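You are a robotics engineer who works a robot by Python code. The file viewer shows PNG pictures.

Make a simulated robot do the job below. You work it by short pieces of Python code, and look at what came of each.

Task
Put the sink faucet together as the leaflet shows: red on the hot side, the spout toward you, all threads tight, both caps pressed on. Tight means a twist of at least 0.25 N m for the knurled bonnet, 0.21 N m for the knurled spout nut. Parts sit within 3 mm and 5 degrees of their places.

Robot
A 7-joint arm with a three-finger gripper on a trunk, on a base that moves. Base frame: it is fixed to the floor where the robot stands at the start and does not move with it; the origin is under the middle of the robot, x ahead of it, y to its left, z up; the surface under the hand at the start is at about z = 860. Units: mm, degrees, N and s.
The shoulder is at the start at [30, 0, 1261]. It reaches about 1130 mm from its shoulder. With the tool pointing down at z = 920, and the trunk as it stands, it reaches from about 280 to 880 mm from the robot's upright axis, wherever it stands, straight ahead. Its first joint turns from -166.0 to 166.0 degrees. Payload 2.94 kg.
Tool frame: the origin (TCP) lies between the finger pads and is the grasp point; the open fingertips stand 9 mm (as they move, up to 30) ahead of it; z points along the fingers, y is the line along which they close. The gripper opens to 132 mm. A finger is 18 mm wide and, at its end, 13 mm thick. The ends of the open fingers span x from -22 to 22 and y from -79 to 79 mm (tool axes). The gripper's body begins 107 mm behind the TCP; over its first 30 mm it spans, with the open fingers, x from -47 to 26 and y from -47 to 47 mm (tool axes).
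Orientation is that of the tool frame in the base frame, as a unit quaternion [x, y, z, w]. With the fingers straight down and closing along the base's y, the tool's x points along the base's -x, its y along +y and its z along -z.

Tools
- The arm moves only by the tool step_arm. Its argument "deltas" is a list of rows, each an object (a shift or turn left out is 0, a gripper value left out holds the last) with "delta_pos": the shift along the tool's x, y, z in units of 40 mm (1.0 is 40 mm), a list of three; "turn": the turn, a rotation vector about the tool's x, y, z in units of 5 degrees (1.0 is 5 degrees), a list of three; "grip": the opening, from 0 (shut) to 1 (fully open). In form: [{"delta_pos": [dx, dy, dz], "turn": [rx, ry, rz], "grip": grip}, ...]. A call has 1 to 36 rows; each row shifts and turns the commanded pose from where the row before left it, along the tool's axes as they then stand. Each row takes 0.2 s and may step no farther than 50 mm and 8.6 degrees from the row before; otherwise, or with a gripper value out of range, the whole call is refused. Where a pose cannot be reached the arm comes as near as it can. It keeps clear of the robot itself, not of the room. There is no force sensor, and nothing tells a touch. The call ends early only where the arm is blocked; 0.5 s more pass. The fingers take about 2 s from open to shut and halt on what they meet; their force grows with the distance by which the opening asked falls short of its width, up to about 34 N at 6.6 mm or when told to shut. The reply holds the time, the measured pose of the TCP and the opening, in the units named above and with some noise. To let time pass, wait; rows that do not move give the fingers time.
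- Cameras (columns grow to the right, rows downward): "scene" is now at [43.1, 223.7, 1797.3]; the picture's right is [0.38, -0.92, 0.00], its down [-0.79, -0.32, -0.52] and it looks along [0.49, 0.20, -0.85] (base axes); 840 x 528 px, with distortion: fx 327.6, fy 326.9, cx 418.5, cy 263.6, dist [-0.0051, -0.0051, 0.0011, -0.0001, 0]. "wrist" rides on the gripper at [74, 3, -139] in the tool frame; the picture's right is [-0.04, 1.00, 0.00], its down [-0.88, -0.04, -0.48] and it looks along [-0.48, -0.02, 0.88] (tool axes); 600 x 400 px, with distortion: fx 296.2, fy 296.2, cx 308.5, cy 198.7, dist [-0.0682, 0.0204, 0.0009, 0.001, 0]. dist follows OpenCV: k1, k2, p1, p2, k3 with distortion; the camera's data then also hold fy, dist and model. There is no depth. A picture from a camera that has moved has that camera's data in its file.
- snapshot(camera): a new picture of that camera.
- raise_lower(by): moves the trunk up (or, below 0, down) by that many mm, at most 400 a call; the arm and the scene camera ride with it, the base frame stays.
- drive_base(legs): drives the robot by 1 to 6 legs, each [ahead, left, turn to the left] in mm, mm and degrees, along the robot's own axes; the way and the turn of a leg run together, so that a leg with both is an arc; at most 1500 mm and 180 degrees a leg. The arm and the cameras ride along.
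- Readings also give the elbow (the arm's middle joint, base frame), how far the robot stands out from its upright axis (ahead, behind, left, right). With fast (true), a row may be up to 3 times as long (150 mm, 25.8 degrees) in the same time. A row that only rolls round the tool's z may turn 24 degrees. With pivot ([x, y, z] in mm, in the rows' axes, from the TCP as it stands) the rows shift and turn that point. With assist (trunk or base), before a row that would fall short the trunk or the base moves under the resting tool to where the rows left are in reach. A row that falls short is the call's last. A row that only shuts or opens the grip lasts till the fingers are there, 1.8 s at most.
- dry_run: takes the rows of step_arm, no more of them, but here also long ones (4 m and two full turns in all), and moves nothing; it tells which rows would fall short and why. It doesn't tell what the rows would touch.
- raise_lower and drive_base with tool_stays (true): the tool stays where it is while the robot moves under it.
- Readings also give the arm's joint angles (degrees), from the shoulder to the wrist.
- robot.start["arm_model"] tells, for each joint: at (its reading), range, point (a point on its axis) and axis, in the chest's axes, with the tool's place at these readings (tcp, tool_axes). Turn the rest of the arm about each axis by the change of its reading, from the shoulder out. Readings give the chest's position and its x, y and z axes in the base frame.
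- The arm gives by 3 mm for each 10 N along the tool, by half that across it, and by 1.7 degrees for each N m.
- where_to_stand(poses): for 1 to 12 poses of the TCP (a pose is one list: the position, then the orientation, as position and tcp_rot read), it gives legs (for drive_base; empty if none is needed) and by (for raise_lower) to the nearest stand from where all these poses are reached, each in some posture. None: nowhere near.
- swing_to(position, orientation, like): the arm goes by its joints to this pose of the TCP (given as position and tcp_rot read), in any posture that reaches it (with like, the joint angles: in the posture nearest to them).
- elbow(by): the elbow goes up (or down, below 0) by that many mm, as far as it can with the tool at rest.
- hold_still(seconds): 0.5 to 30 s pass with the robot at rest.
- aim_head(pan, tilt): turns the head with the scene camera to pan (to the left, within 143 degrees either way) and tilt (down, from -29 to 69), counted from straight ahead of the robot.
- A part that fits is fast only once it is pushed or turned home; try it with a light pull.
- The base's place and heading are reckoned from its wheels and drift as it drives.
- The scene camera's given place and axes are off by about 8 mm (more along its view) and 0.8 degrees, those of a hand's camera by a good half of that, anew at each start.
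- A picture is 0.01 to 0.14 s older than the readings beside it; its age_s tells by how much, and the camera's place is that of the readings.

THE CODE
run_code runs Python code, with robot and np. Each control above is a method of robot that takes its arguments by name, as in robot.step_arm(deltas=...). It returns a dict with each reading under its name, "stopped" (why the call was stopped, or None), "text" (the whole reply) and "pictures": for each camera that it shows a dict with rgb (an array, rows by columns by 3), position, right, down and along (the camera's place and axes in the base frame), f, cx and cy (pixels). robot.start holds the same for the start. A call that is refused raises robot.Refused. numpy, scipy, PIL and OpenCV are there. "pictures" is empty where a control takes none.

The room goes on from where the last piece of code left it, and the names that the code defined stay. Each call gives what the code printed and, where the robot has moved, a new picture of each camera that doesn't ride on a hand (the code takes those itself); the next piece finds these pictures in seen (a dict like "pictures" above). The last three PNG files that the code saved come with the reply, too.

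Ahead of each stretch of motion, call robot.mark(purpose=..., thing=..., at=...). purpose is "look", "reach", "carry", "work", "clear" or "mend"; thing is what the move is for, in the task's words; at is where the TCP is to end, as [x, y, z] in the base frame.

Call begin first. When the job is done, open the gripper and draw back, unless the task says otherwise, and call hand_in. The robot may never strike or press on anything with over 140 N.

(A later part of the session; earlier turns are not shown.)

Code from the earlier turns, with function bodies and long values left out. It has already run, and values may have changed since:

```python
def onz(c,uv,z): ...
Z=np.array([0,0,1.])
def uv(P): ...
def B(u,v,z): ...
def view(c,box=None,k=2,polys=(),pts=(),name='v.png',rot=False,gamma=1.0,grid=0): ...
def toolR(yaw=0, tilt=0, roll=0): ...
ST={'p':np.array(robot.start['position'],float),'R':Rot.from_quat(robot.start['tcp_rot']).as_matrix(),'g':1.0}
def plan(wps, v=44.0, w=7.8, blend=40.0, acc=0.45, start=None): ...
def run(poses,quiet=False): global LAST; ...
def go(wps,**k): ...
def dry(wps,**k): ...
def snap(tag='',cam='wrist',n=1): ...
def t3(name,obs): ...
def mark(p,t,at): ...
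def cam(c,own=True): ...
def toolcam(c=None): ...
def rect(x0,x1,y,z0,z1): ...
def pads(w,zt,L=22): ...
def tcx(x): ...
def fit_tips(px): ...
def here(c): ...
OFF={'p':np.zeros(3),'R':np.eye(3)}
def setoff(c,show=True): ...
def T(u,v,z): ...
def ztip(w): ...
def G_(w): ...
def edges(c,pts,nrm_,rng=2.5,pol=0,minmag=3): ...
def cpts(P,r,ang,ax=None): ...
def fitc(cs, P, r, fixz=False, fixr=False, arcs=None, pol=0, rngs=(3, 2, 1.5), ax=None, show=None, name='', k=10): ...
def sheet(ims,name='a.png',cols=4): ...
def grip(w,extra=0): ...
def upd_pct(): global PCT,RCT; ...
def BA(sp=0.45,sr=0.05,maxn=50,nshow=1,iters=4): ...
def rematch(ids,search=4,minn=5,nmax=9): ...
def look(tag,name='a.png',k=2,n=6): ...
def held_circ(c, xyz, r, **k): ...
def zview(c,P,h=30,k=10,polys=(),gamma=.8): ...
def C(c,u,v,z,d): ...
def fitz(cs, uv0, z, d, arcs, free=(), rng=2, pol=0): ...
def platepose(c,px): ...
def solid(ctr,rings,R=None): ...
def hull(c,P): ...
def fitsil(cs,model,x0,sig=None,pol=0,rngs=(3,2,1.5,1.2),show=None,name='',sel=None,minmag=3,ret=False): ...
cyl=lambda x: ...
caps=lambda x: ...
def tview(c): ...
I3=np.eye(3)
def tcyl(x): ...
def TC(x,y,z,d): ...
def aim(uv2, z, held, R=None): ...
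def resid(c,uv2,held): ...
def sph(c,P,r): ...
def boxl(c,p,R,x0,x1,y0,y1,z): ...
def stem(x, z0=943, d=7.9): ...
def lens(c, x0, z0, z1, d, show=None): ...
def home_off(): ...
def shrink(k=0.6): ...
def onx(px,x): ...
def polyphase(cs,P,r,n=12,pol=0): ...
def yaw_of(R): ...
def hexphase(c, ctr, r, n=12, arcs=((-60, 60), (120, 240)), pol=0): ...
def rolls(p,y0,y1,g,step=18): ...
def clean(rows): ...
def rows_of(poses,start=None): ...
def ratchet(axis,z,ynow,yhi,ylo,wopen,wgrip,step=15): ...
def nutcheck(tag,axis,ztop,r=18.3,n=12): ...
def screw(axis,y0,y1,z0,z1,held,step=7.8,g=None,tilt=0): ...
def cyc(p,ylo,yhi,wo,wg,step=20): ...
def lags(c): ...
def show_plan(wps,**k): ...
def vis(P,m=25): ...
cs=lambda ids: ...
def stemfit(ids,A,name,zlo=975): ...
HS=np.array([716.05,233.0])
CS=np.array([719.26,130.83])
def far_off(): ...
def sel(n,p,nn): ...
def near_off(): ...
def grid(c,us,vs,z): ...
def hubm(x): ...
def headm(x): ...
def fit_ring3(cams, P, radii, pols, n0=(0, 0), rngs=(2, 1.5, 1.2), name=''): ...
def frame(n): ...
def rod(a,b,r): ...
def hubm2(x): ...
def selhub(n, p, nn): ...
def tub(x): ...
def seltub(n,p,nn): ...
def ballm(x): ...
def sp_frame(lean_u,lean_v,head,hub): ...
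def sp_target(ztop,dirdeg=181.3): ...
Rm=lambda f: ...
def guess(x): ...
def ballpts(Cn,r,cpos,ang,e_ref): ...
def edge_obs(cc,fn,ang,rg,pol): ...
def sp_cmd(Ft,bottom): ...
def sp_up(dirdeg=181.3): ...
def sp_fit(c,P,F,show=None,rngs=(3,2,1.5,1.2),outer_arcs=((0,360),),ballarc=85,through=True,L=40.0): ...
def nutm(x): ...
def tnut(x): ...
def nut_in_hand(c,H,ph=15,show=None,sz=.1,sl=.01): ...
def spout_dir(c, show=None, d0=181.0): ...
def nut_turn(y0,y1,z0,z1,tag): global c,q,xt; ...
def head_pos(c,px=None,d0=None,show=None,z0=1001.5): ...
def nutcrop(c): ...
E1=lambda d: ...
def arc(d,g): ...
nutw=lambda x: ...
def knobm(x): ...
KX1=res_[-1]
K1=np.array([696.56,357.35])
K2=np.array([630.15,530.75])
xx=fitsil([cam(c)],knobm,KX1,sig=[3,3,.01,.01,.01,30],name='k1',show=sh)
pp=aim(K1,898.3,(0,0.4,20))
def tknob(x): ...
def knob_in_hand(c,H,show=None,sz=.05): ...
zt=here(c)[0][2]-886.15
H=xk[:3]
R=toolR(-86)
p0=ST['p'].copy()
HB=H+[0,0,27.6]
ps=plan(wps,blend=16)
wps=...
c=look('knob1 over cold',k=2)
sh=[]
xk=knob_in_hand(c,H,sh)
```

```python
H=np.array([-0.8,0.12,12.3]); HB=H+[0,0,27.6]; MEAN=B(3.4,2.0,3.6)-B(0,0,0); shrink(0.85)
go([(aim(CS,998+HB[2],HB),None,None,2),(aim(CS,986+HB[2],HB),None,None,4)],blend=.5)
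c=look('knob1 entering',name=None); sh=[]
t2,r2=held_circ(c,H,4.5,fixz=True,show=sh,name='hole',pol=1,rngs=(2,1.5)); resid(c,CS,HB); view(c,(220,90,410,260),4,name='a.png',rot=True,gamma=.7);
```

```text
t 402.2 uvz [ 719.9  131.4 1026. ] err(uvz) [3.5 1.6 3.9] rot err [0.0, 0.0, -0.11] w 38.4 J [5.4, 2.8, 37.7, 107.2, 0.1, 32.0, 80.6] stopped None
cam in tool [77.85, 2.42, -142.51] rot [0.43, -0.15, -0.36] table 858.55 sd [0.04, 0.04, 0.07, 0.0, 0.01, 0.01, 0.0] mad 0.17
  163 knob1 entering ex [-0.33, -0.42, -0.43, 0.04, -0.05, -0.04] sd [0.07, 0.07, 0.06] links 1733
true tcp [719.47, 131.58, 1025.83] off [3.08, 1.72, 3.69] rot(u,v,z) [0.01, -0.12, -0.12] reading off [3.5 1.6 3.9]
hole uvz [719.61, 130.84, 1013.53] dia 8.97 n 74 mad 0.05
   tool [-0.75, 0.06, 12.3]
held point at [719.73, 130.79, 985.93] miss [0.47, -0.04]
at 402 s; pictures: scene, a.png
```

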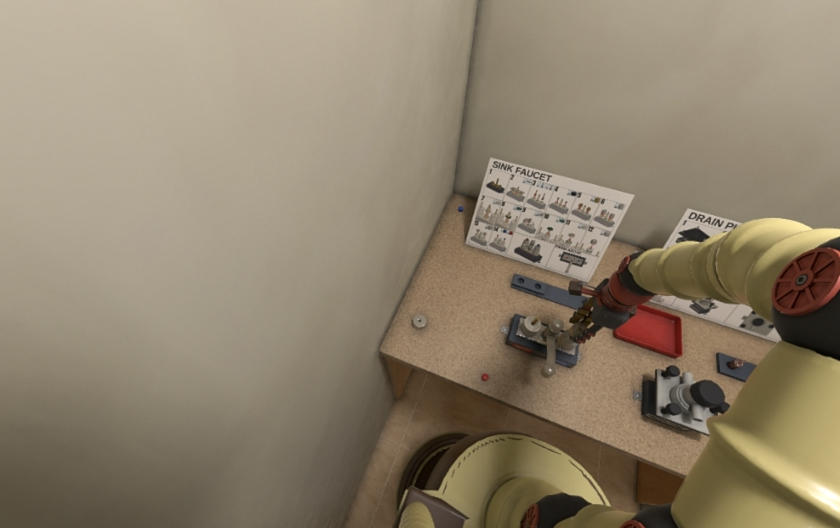

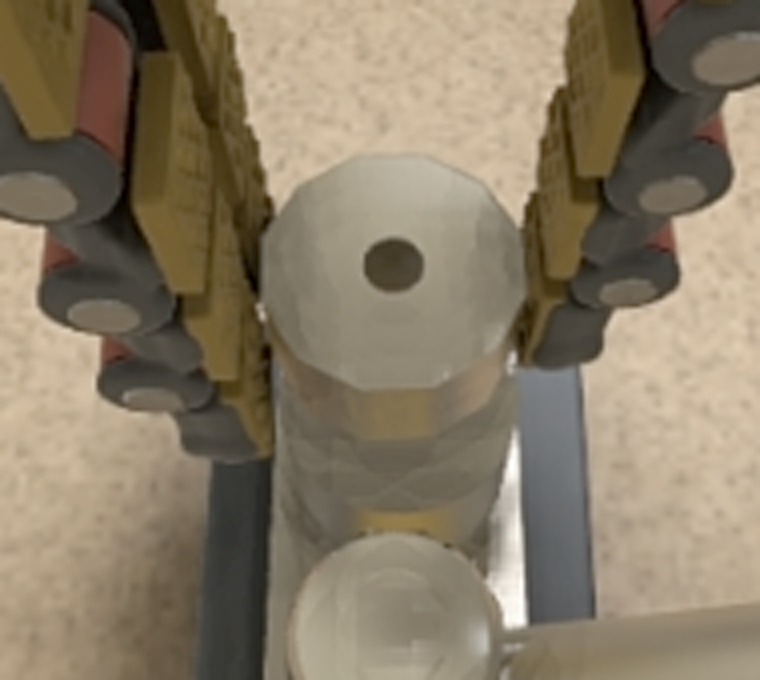

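```python
go([(aim(CS,956.8+HB[2],HB),None,None,9)])
c=look('knob1 down',name=None); sh=[]
xk=knob_in_hand(c,H,sh,sz=.3); resid(c,CS,HB); view(c,(220,90,410,260),5,name='a.png',rot=True,gamma=.7);
```

```text
t 403.3 uvz [719.7 132.4 998. ] err(uvz) [3.8 2.5 5. ] rot err [0.05, 0.1, -0.11] w 38.4 J [5.4, 5.4, 39.3, 106.1, 0.0, 29.1, 80.8] stopped None
cam in tool [77.85, 2.42, -142.51] rot [0.43, -0.15, -0.36] table 858.55 sd [0.04, 0.04, 0.07, 0.0, 0.01, 0.01, 0.0] mad 0.17
  164 knob1 down ex [-0.29, -0.47, 0.12, -0.01, -0.1, 0.0] sd [0.07, 0.07, 0.05] links 1852
true tcp [719.65, 131.79, 998.34] off [3.73, 1.89, 5.33] rot(u,v,z) [-0.03, 0.05, -0.15] reading off [3.8 2.5 5. ]
knob in tool [-0.94, 0.17, 12.28, 14.66, 38.76] n 217 mad 0.1
held point at [719.79, 130.98, 958.44] miss [0.53, 0.15]
at 403 s; pictures: scene, a.png
```

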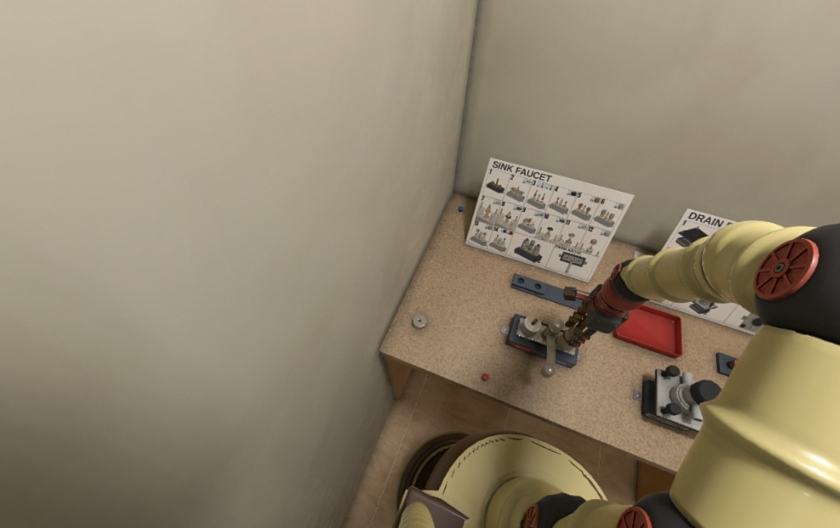

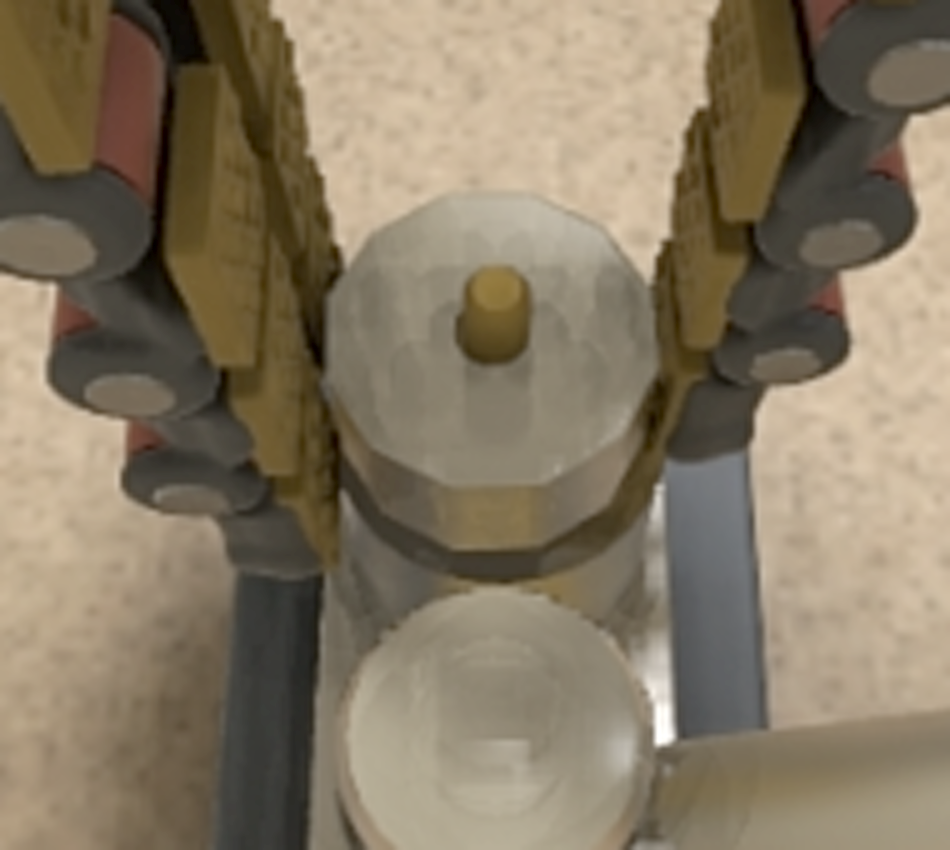

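```python
mark('clear','cold knob',B(*CS,1062))
grip(48)
c=look('knob1 released',name=None); c_k1=c
home_off(); OFF['p']=B(4.8,1.8,3.3)-B(0,0,0)
mark('reach','second knob',B(*K2,898))
R=toolR(-29.7)
wps=[(ST['p']+Z*64,toolR(-84),None),(T(692,260,1056),toolR(-62),G_(52)),(T(*K2,945),R,None),(aim(K2,899,(0,0.3,20),R),R,None,18)]
ps=plan(wps,blend=16); print([np.round(uv(q[0]+OFF['p'])-[0,0,30]).tolist() for q in ps]); run(ps)
c=look('at knob2',k=2); sh=[]
xx=fitsil([cam(c)],knobm,[*K2,38.5,864.3,886.15,15.3],sig=[3,3,.01,.01,.01,30],name='k2',show=sh); sh.append(zview(cam(c),B(*K2,886),14,14)); sheet(sh,'b.png')
resid(c,xx[:2],(0,0.3,20));
```

```text
t 404.6 uvz [721.7 131.4 995.2] err(uvz) [5.8 1.5 2.2] rot err [-0.1, 0.05, -0.21] w 47.6 J [5.4, 5.6, 39.4, 106.0, -0.2, 28.9, 81.0] stopped None
cam in tool [77.85, 2.41, -142.51] rot [0.43, -0.15, -0.36] table 858.55 sd [0.04, 0.04, 0.07, 0.0, 0.01, 0.01, 0.0] mad 0.17
  165 knob1 released ex [-0.27, -0.32, 0.08, -0.04, 0.05, 0.05] sd [0.07, 0.07, 0.05] links 1456
true tcp [720.43, 131.25, 996.25] off [4.51, 1.36, 3.24] rot(u,v,z) [-0.12, 0.14, -0.18] reading off [5.8 1.5 2.2]
[[721.0, 132.0, 986.0], [720.0, 134.0, 1025.0], [711.0, 173.0, 1029.0], [702.0, 215.0, 1027.0], [692.0, 258.0, 1025.0], [683.0, 298.0, 1011.0], [674.0, 337.0, 994.0], [665.0, 377.0, 978.0], [656.0, 416.0, 962.0], [647.0, 455.0, 946.0], [638.0, 495.0, 930.0], [631.0, 528.0, 910.0], [630.0, 531.0, 893.0], [630.0, 531.0, 877.0], [630.0, 531.0, 869.0]]
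t 408.2 uvz [631.2 532.8 898.1] err(uvz) [6.  4.  2.4] rot err [-0.11, -0.23, -0.28] w 51.9 J [-45.2, 21.2, 41.6, 93.4, -0.6, 23.6, 75.7] stopped None
cam in tool [77.85, 2.41, -142.52] rot [0.43, -0.15, -0.36] table 858.55 sd [0.04, 0.04, 0.07, 0.0, 0.01, 0.01, 0.0] mad 0.17
  166 at knob2 ex [0.37, -0.04, 0.13, -0.02, 0.05, -0.01] sd [0.1, 0.1, 0.07] links 676
true tcp [631.59, 532.78, 898.16] off [6.38, 4.03, 2.46] rot(u,v,z) [-0.25, -0.05, -0.21] reading off [6.  4.  2.4]
k2 [630.05, 530.58, 38.5, 864.3, 886.15, 15.29] n 227 mad 0.18
held point at [631.75, 532.95, 878.16] miss [1.7, 2.37]
at 408 s; pictures: scene, a.png, b.png
```

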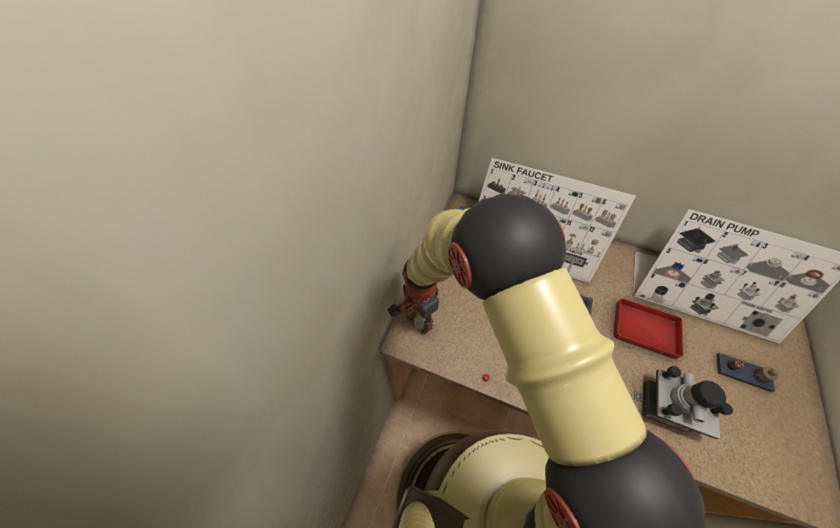

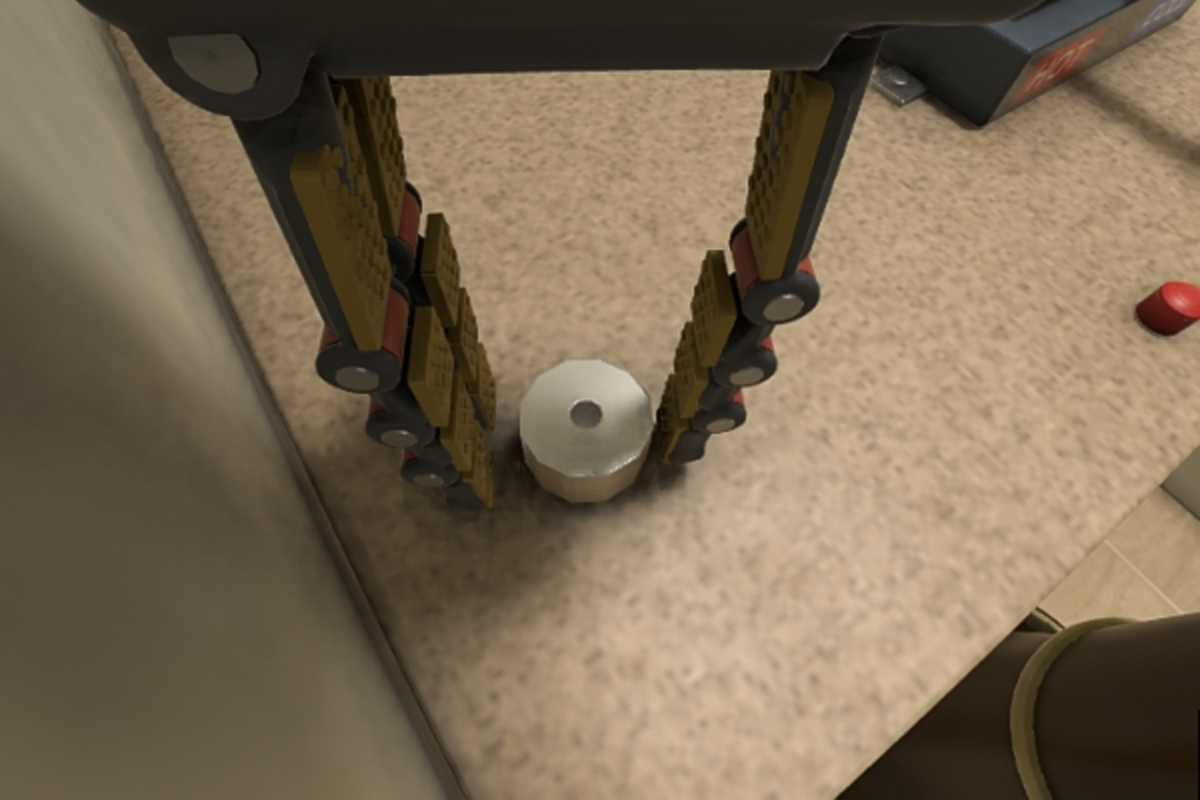

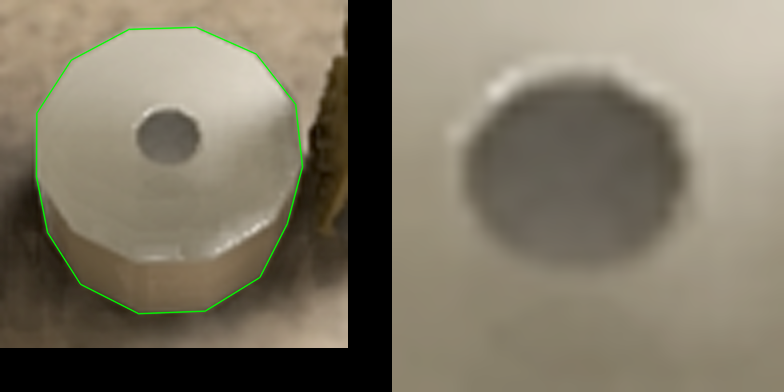

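```python
pp=aim(xx[:2],898.3,(0,0.2,20))
run([(pp,ST['R'],G_(47)),(pp,ST['R'],G_(30.5))])
c=look('knob2 held',name=None); sh=[]
zt=here(c)[0][2]-886.15
xk=knob_in_hand(c,(0,0.3,zt),sh); H=xk[:3]
home_off(); OFF['p']=B(4.0,2.2,3.4)-B(0,0,0)
mark('carry','second knob onto the hot stem',B(*HS,998))
R=toolR(-80); p0=ST['p'].copy(); HB=H+[0,0,27.6]
wps=[(p0+Z*50,toolR(-34),None),(T(695,310,1064),toolR(-68),None),(aim(HS,1064,HB,R),R,None),(aim(HS,996+4+HB[2],HB,R),R,None,16)]
go(wps,blend=16)
c=look('knob2 over hot',k=2)
xk=knob_in_hand(c,H,sh); t2,r2=held_circ(c,xk[:3],4.6,fixz=True,show=sh,name='hole',pol=1,rngs=(2,1.5)); sheet(sh,'b.png')
resid(c,HS,t2+[0,0,27.6]);
```

```text
t 409.7 uvz [630.2 530.4 897.2] err(uvz) [6.7 3.9 1.4] rot err [-0.23, -0.12, -0.28] w 38.6 J [-45.0, 21.0, 41.7, 93.7, -0.5, 23.6, 75.5] stopped None
cam in tool [77.85, 2.41, -142.55] rot [0.43, -0.15, -0.36] table 858.55 sd [0.04, 0.04, 0.07, 0.0, 0.01, 0.01, 0.0] mad 0.17
  167 knob2 held ex [0.37, -0.25, 0.65, -0.01, -0.01, 0.05] sd [0.09, 0.09, 0.06] links 847
true tcp [630.14, 529.96, 898.29] off [6.58, 3.5, 2.44] rot(u,v,z) [-0.31, 0.05, -0.2] reading off [6.7 3.9 1.4]
knob in tool [1.01, 0.29, 12.14, 14.93, 38.37] n 220 mad 0.18
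t 413.0 uvz [ 717.3  232.3 1038.5] err(uvz) [5.3 2.5 2.2] rot err [-0.09, -0.21, -0.37] w 30.7 J [-7.6, 1.5, 37.2, 107.4, -0.3, 33.5, 88.3] stopped None
cam in tool [77.85, 2.41, -142.54] rot [0.43, -0.15, -0.36] table 858.55 sd [0.04, 0.04, 0.07, 0.0, 0.01, 0.01, 0.0] mad 0.17
  168 knob2 over hot ex [-0.1, 0.3, 0.27, 0.05, -0.08, -0.04] sd [0.07, 0.07, 0.06] links 1497
true tcp [717.15, 232.24, 1038.84] off [5.2, 2.37, 2.5] rot(u,v,z) [-0.19, -0.26, -0.39] reading off [5.3 2.5 2.2]
knob in tool [1.44, 0.02, 12.14, 14.94, 37.42] n 117 mad 0.34
hole uvz [716.87, 233.67, 1026.69] dia 11.46 n 48 mad 0.31
   tool [1.51, -0.09, 12.14]
held point at [716.99, 233.58, 999.09] miss [0.94, 0.58]
at 413 s; pictures: scene, a.png, b.png
```

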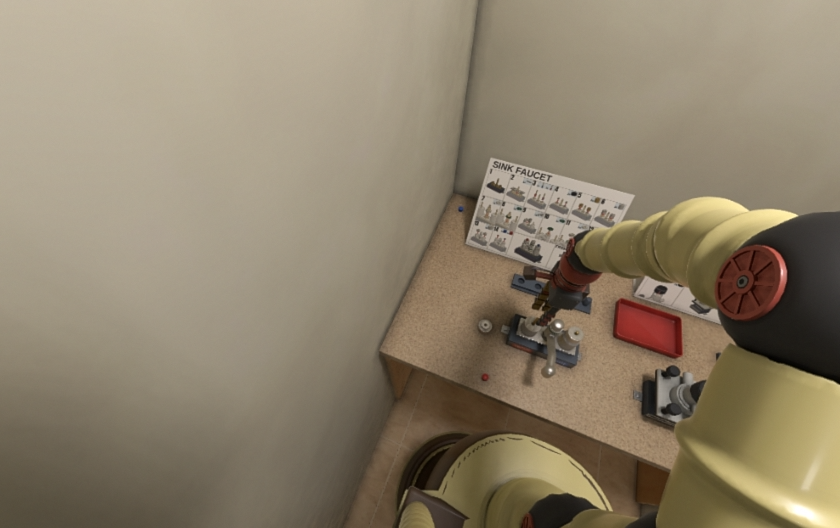

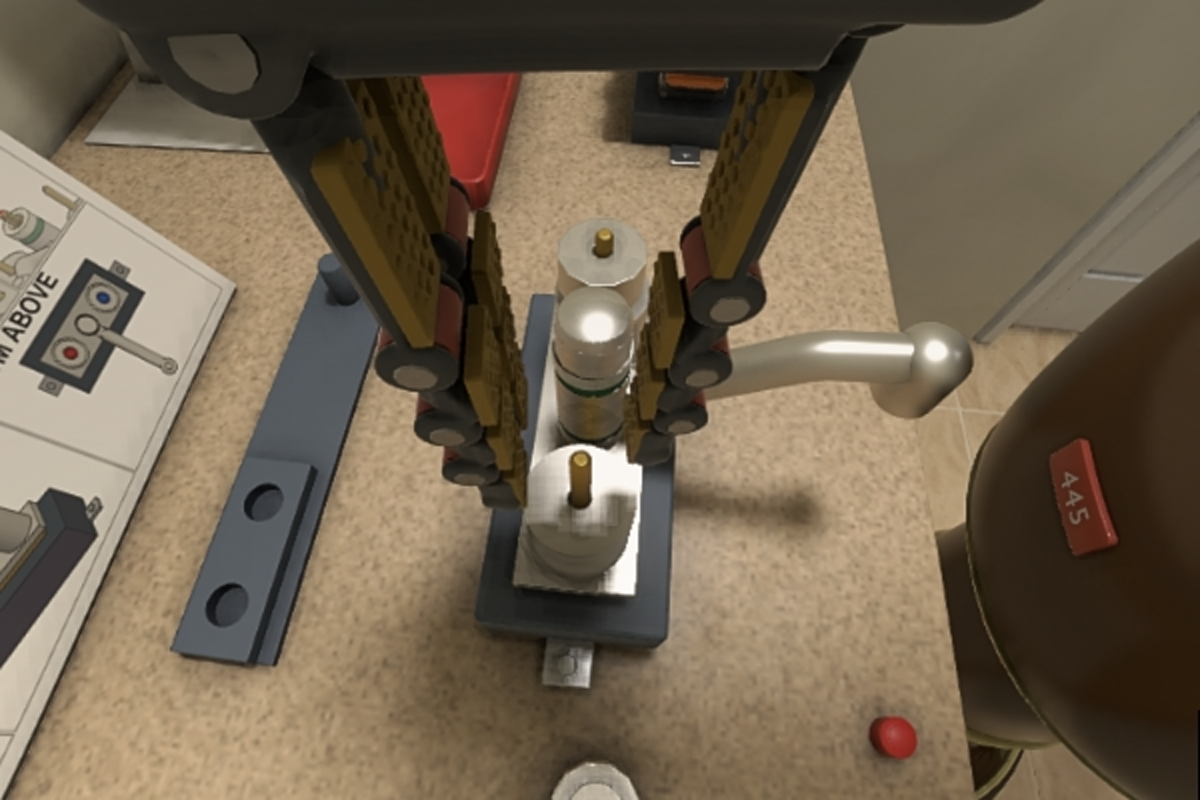

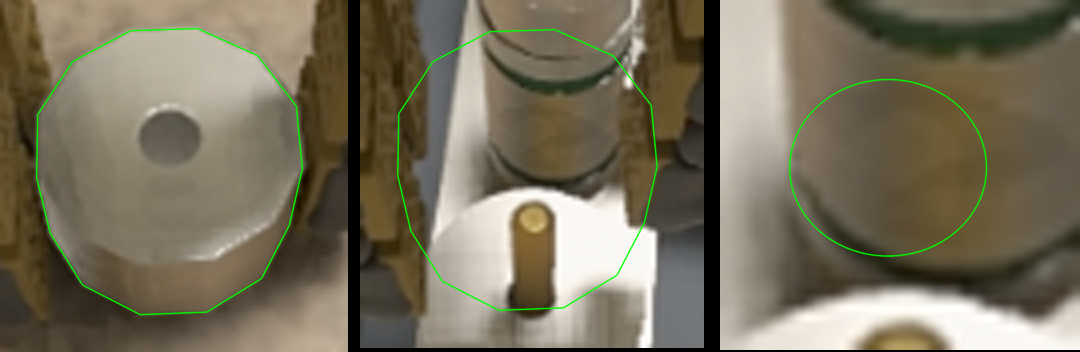

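```python
import inspect
print(ST.keys() if isinstance(ST,dict) else ST)
from PIL import Image
r=robot.snapshot(camera='scene')
im=r['pictures']['scene']['rgb']
Image.fromarray(im).resize((1680,1056),Image.LANCZOS).save('a.png')
Image.fromarray(im[286:366,435:535]).resize((1000,800),Image.LANCZOS).save('b.png')
r=robot.snapshot(camera='wrist')
im=r['pictures']['wrist']['rgb']
Image.fromarray(im).resize((1800,1200),Image.LANCZOS).save('c.png')
print(r['text'][:1500])
```

```text
dict_keys(['p', 'R', 'g'])
taken
at 413 s; pictures: a.png, b.png, c.png
```

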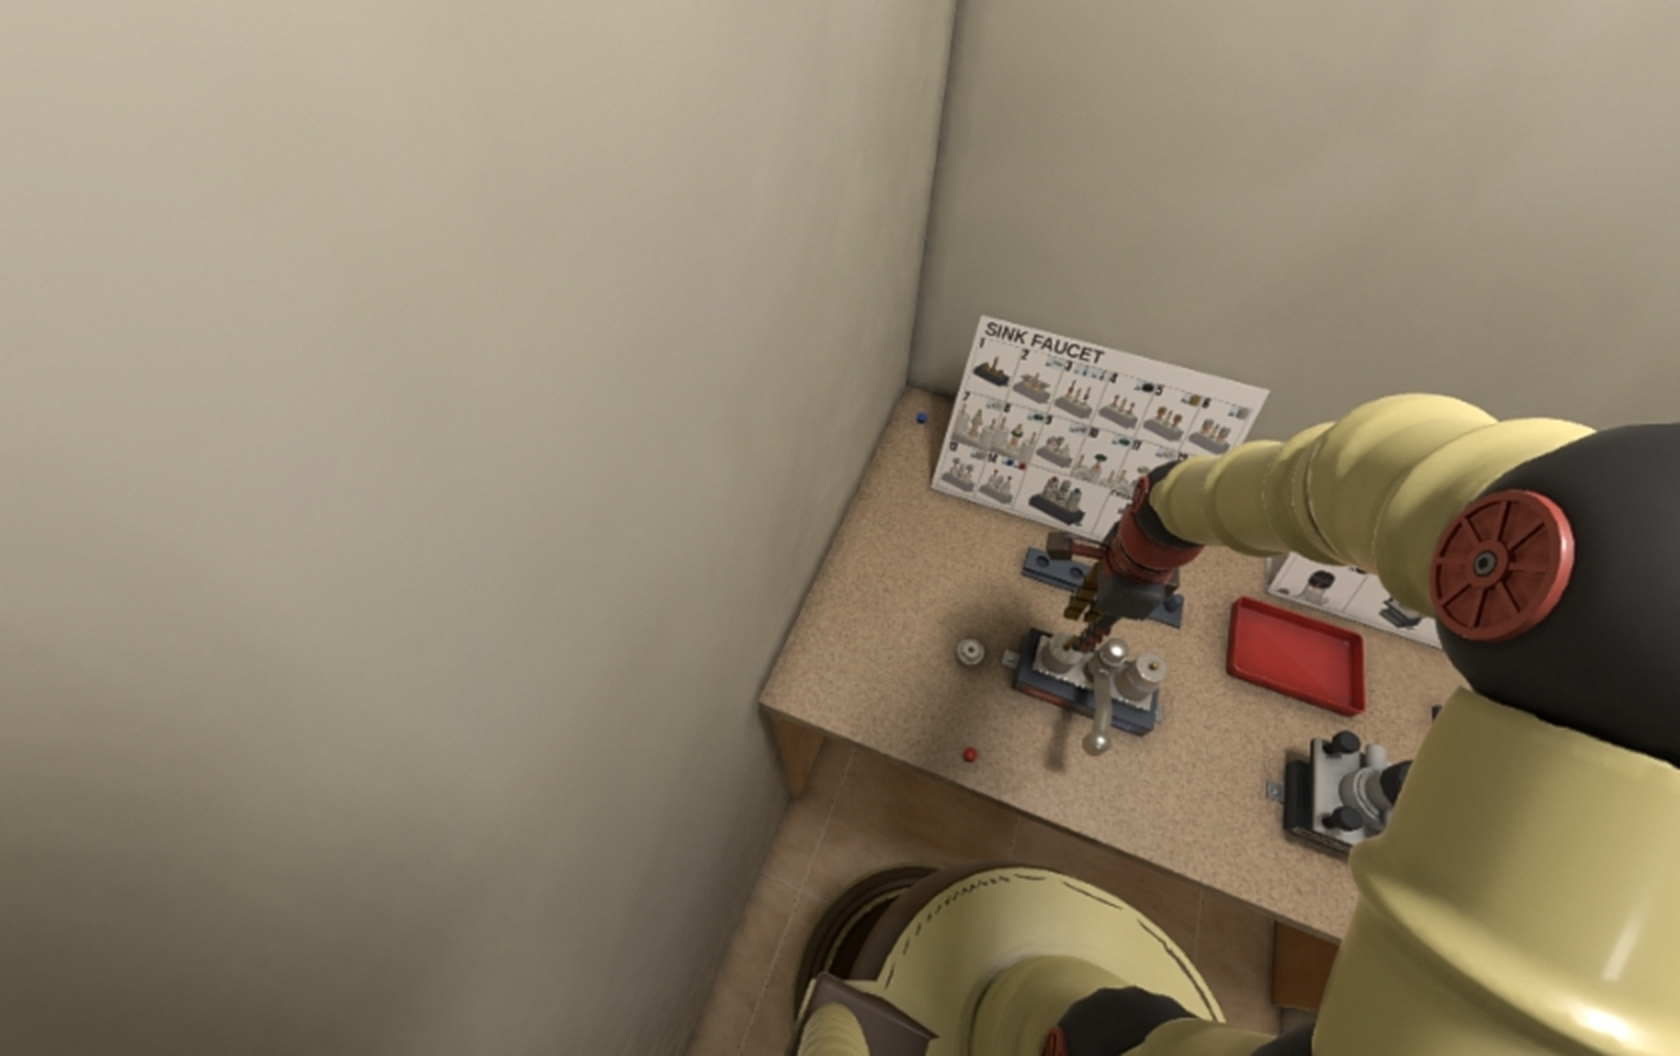

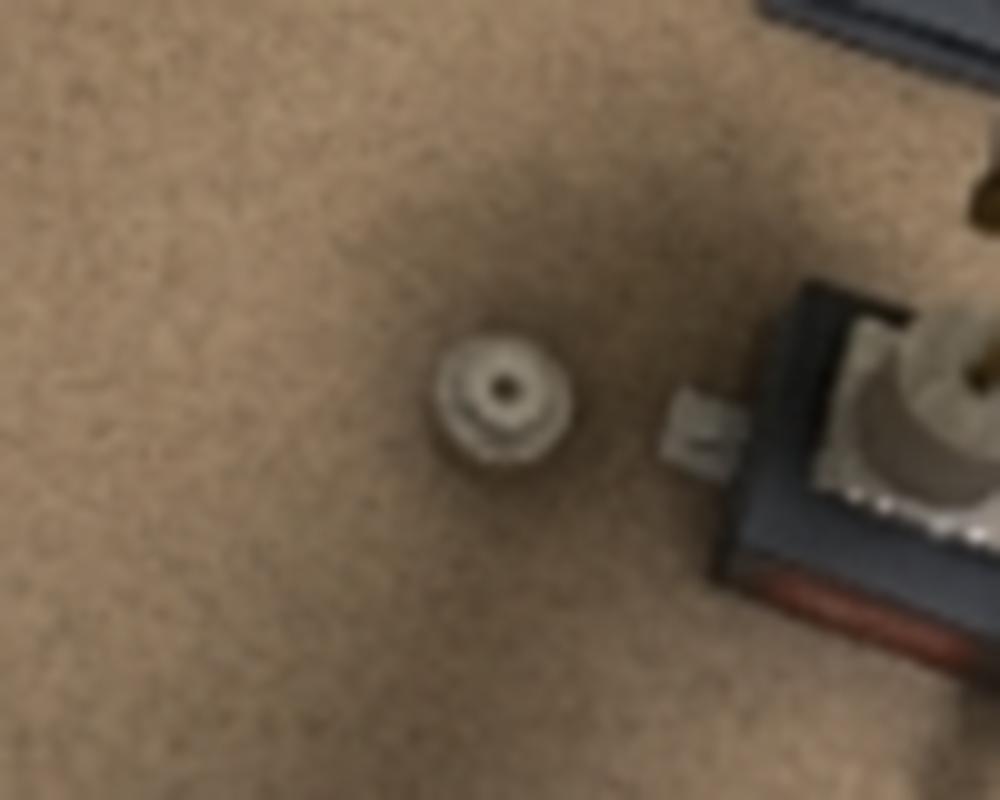

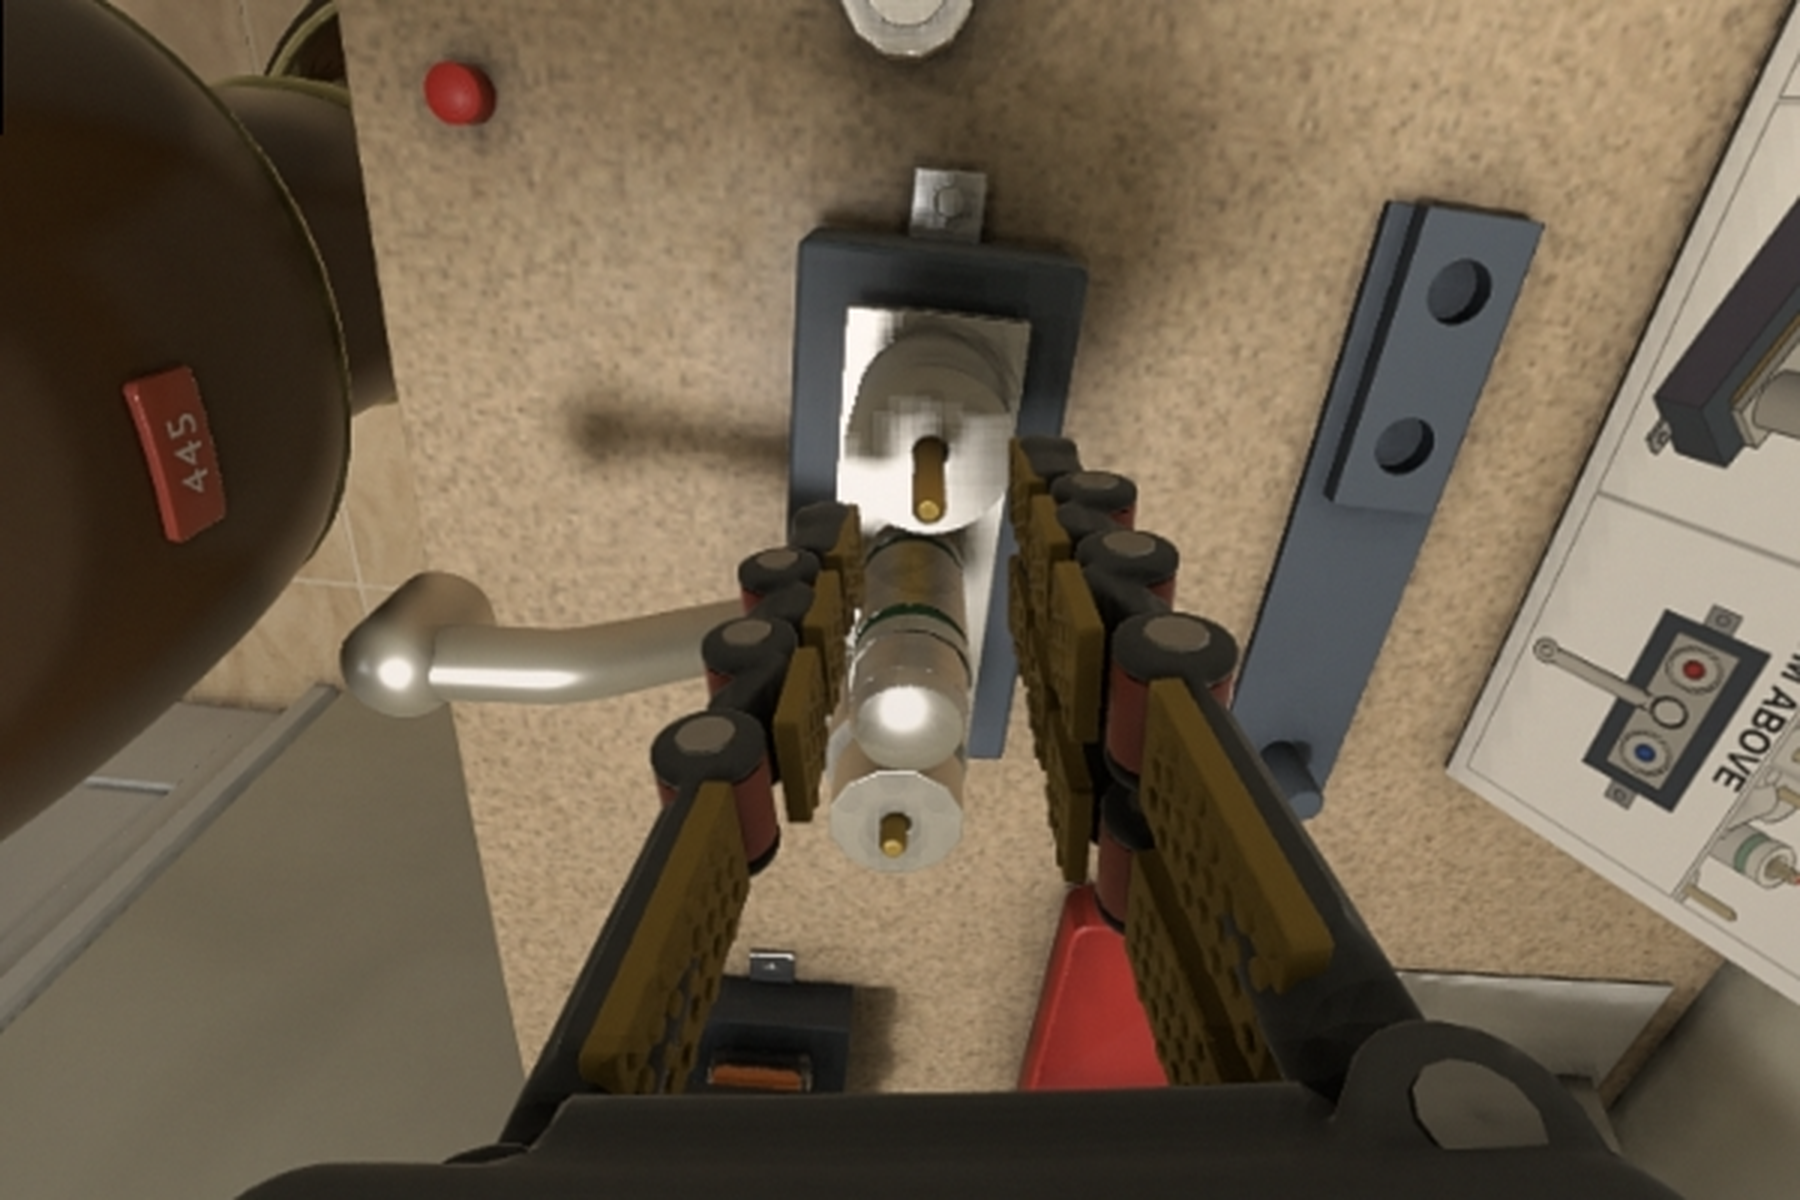

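```python
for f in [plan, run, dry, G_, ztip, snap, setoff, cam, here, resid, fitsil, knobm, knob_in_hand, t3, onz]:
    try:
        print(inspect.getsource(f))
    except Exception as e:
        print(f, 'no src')
am=robot.start['arm_model']
import json
print(json.dumps(am,default=lambda o:np.round(np.array(o),2).tolist())[:3000])
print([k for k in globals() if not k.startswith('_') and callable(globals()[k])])
```

```text
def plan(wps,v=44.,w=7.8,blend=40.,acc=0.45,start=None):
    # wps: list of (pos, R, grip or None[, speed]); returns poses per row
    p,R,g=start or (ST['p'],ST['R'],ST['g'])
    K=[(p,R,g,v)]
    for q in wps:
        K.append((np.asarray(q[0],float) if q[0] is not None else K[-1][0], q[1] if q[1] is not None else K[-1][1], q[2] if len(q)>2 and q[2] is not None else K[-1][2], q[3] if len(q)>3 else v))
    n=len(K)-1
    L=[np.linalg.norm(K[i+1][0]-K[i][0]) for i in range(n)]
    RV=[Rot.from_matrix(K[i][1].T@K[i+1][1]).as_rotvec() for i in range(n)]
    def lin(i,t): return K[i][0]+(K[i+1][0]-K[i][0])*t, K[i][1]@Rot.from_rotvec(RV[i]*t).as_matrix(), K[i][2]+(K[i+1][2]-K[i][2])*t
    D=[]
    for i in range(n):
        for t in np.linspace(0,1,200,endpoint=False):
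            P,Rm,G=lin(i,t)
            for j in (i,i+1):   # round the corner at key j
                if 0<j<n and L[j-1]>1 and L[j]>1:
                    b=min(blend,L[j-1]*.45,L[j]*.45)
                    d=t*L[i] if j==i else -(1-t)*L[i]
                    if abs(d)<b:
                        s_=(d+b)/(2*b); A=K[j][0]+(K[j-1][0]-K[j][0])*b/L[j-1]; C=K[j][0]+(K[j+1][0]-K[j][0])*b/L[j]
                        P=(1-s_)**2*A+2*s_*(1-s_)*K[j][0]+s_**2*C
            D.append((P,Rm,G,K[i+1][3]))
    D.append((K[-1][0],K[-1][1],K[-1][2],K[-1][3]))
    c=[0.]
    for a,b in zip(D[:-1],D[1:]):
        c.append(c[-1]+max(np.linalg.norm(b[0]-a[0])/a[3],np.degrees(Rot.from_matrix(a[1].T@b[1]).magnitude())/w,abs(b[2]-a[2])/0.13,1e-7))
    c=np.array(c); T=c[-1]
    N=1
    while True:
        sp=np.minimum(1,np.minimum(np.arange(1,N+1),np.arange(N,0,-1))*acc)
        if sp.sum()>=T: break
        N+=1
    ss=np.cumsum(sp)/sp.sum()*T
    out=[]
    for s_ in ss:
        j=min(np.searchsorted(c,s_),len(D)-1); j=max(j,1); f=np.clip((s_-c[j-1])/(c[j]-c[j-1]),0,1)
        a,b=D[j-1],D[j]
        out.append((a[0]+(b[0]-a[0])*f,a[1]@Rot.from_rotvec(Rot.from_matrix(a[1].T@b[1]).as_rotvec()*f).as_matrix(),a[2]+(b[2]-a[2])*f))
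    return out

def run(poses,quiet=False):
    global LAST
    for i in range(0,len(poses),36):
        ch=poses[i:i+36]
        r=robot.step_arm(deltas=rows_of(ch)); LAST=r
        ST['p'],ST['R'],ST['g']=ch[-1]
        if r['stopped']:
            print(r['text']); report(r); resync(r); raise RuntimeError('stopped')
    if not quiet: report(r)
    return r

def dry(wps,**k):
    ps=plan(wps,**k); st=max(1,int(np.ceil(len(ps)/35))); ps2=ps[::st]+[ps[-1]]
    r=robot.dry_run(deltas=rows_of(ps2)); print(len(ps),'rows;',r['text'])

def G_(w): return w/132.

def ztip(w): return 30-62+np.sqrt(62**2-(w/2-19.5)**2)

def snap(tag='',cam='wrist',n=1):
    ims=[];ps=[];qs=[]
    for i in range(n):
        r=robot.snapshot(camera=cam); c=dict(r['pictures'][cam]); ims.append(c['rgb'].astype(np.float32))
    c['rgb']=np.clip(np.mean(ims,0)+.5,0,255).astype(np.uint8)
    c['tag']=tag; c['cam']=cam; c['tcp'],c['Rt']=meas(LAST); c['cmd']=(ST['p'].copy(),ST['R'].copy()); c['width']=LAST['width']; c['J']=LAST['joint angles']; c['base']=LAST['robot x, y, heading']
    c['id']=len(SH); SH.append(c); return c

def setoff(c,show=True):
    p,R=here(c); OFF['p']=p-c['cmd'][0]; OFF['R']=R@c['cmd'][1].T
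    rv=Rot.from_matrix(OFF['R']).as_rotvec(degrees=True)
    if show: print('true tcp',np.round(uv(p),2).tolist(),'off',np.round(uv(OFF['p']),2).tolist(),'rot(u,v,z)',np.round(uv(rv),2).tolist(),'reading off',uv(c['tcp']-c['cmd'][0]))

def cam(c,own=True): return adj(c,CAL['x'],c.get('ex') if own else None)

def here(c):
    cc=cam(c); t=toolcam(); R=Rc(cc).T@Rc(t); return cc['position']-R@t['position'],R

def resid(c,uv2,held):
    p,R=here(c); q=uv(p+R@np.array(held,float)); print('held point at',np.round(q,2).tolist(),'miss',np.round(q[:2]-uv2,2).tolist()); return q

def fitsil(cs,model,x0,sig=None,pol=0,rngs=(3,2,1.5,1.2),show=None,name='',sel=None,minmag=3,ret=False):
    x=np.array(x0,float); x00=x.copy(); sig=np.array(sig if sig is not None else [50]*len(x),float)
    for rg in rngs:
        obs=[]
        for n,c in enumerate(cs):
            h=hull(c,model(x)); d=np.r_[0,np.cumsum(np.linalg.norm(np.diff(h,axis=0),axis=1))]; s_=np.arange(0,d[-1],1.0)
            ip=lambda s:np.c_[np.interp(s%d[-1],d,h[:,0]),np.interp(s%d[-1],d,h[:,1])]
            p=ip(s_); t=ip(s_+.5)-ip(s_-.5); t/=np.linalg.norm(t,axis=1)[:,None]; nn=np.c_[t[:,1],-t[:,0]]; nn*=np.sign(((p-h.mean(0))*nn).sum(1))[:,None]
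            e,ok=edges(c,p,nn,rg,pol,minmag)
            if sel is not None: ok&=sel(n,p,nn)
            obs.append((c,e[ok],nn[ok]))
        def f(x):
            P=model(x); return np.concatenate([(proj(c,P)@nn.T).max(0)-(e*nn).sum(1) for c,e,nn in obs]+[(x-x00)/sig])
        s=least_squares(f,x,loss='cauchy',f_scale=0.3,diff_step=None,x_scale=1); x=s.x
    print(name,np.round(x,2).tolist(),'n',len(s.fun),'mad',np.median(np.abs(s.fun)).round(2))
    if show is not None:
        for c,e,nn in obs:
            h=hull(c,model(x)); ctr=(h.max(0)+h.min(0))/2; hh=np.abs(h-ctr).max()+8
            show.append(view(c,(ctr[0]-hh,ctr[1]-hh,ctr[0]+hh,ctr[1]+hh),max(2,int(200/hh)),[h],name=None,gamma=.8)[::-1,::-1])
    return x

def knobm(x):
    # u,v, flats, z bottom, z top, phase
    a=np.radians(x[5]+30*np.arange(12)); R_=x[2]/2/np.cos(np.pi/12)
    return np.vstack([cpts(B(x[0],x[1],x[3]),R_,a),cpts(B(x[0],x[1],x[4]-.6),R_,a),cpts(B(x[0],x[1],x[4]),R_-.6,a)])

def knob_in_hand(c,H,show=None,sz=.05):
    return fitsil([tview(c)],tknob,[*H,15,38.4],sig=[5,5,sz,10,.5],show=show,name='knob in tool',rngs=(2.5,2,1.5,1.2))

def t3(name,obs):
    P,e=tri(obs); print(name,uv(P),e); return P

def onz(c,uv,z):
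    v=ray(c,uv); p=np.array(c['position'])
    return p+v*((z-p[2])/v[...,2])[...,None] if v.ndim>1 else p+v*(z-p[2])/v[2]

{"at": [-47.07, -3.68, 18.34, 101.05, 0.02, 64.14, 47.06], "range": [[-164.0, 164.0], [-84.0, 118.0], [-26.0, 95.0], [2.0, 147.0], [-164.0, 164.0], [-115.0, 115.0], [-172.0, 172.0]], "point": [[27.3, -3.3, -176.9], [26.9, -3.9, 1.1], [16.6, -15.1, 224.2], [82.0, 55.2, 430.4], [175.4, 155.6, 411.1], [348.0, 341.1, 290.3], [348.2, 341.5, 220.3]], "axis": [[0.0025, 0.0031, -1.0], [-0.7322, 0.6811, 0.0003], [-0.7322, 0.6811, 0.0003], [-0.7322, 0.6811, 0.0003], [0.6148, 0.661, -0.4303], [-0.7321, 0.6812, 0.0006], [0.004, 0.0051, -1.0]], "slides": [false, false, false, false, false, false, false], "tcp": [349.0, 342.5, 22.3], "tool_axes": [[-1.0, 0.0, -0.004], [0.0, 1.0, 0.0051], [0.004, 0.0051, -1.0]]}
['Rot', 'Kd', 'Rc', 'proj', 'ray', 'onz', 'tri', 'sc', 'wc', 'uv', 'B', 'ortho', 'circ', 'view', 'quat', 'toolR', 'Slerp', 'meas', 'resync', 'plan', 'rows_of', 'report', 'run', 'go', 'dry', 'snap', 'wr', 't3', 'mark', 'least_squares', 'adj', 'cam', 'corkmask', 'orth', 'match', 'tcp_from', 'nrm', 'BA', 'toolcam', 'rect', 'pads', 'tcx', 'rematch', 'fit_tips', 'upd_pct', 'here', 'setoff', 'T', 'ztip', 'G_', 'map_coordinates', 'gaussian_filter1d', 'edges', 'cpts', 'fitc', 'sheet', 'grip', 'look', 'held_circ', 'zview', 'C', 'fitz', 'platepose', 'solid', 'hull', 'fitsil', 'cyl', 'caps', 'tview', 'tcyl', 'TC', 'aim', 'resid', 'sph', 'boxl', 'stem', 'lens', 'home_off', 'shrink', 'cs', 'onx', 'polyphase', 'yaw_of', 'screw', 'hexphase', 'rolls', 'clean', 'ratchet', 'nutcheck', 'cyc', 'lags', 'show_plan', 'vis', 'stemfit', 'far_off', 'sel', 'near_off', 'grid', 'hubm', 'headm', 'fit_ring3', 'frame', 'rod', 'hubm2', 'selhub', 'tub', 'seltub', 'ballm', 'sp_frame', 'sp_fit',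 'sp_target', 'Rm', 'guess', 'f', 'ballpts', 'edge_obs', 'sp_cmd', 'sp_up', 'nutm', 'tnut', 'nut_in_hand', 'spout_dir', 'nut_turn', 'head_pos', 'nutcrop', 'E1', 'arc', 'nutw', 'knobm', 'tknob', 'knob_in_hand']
at 413 s; pictures: none, as the robot has not moved
```

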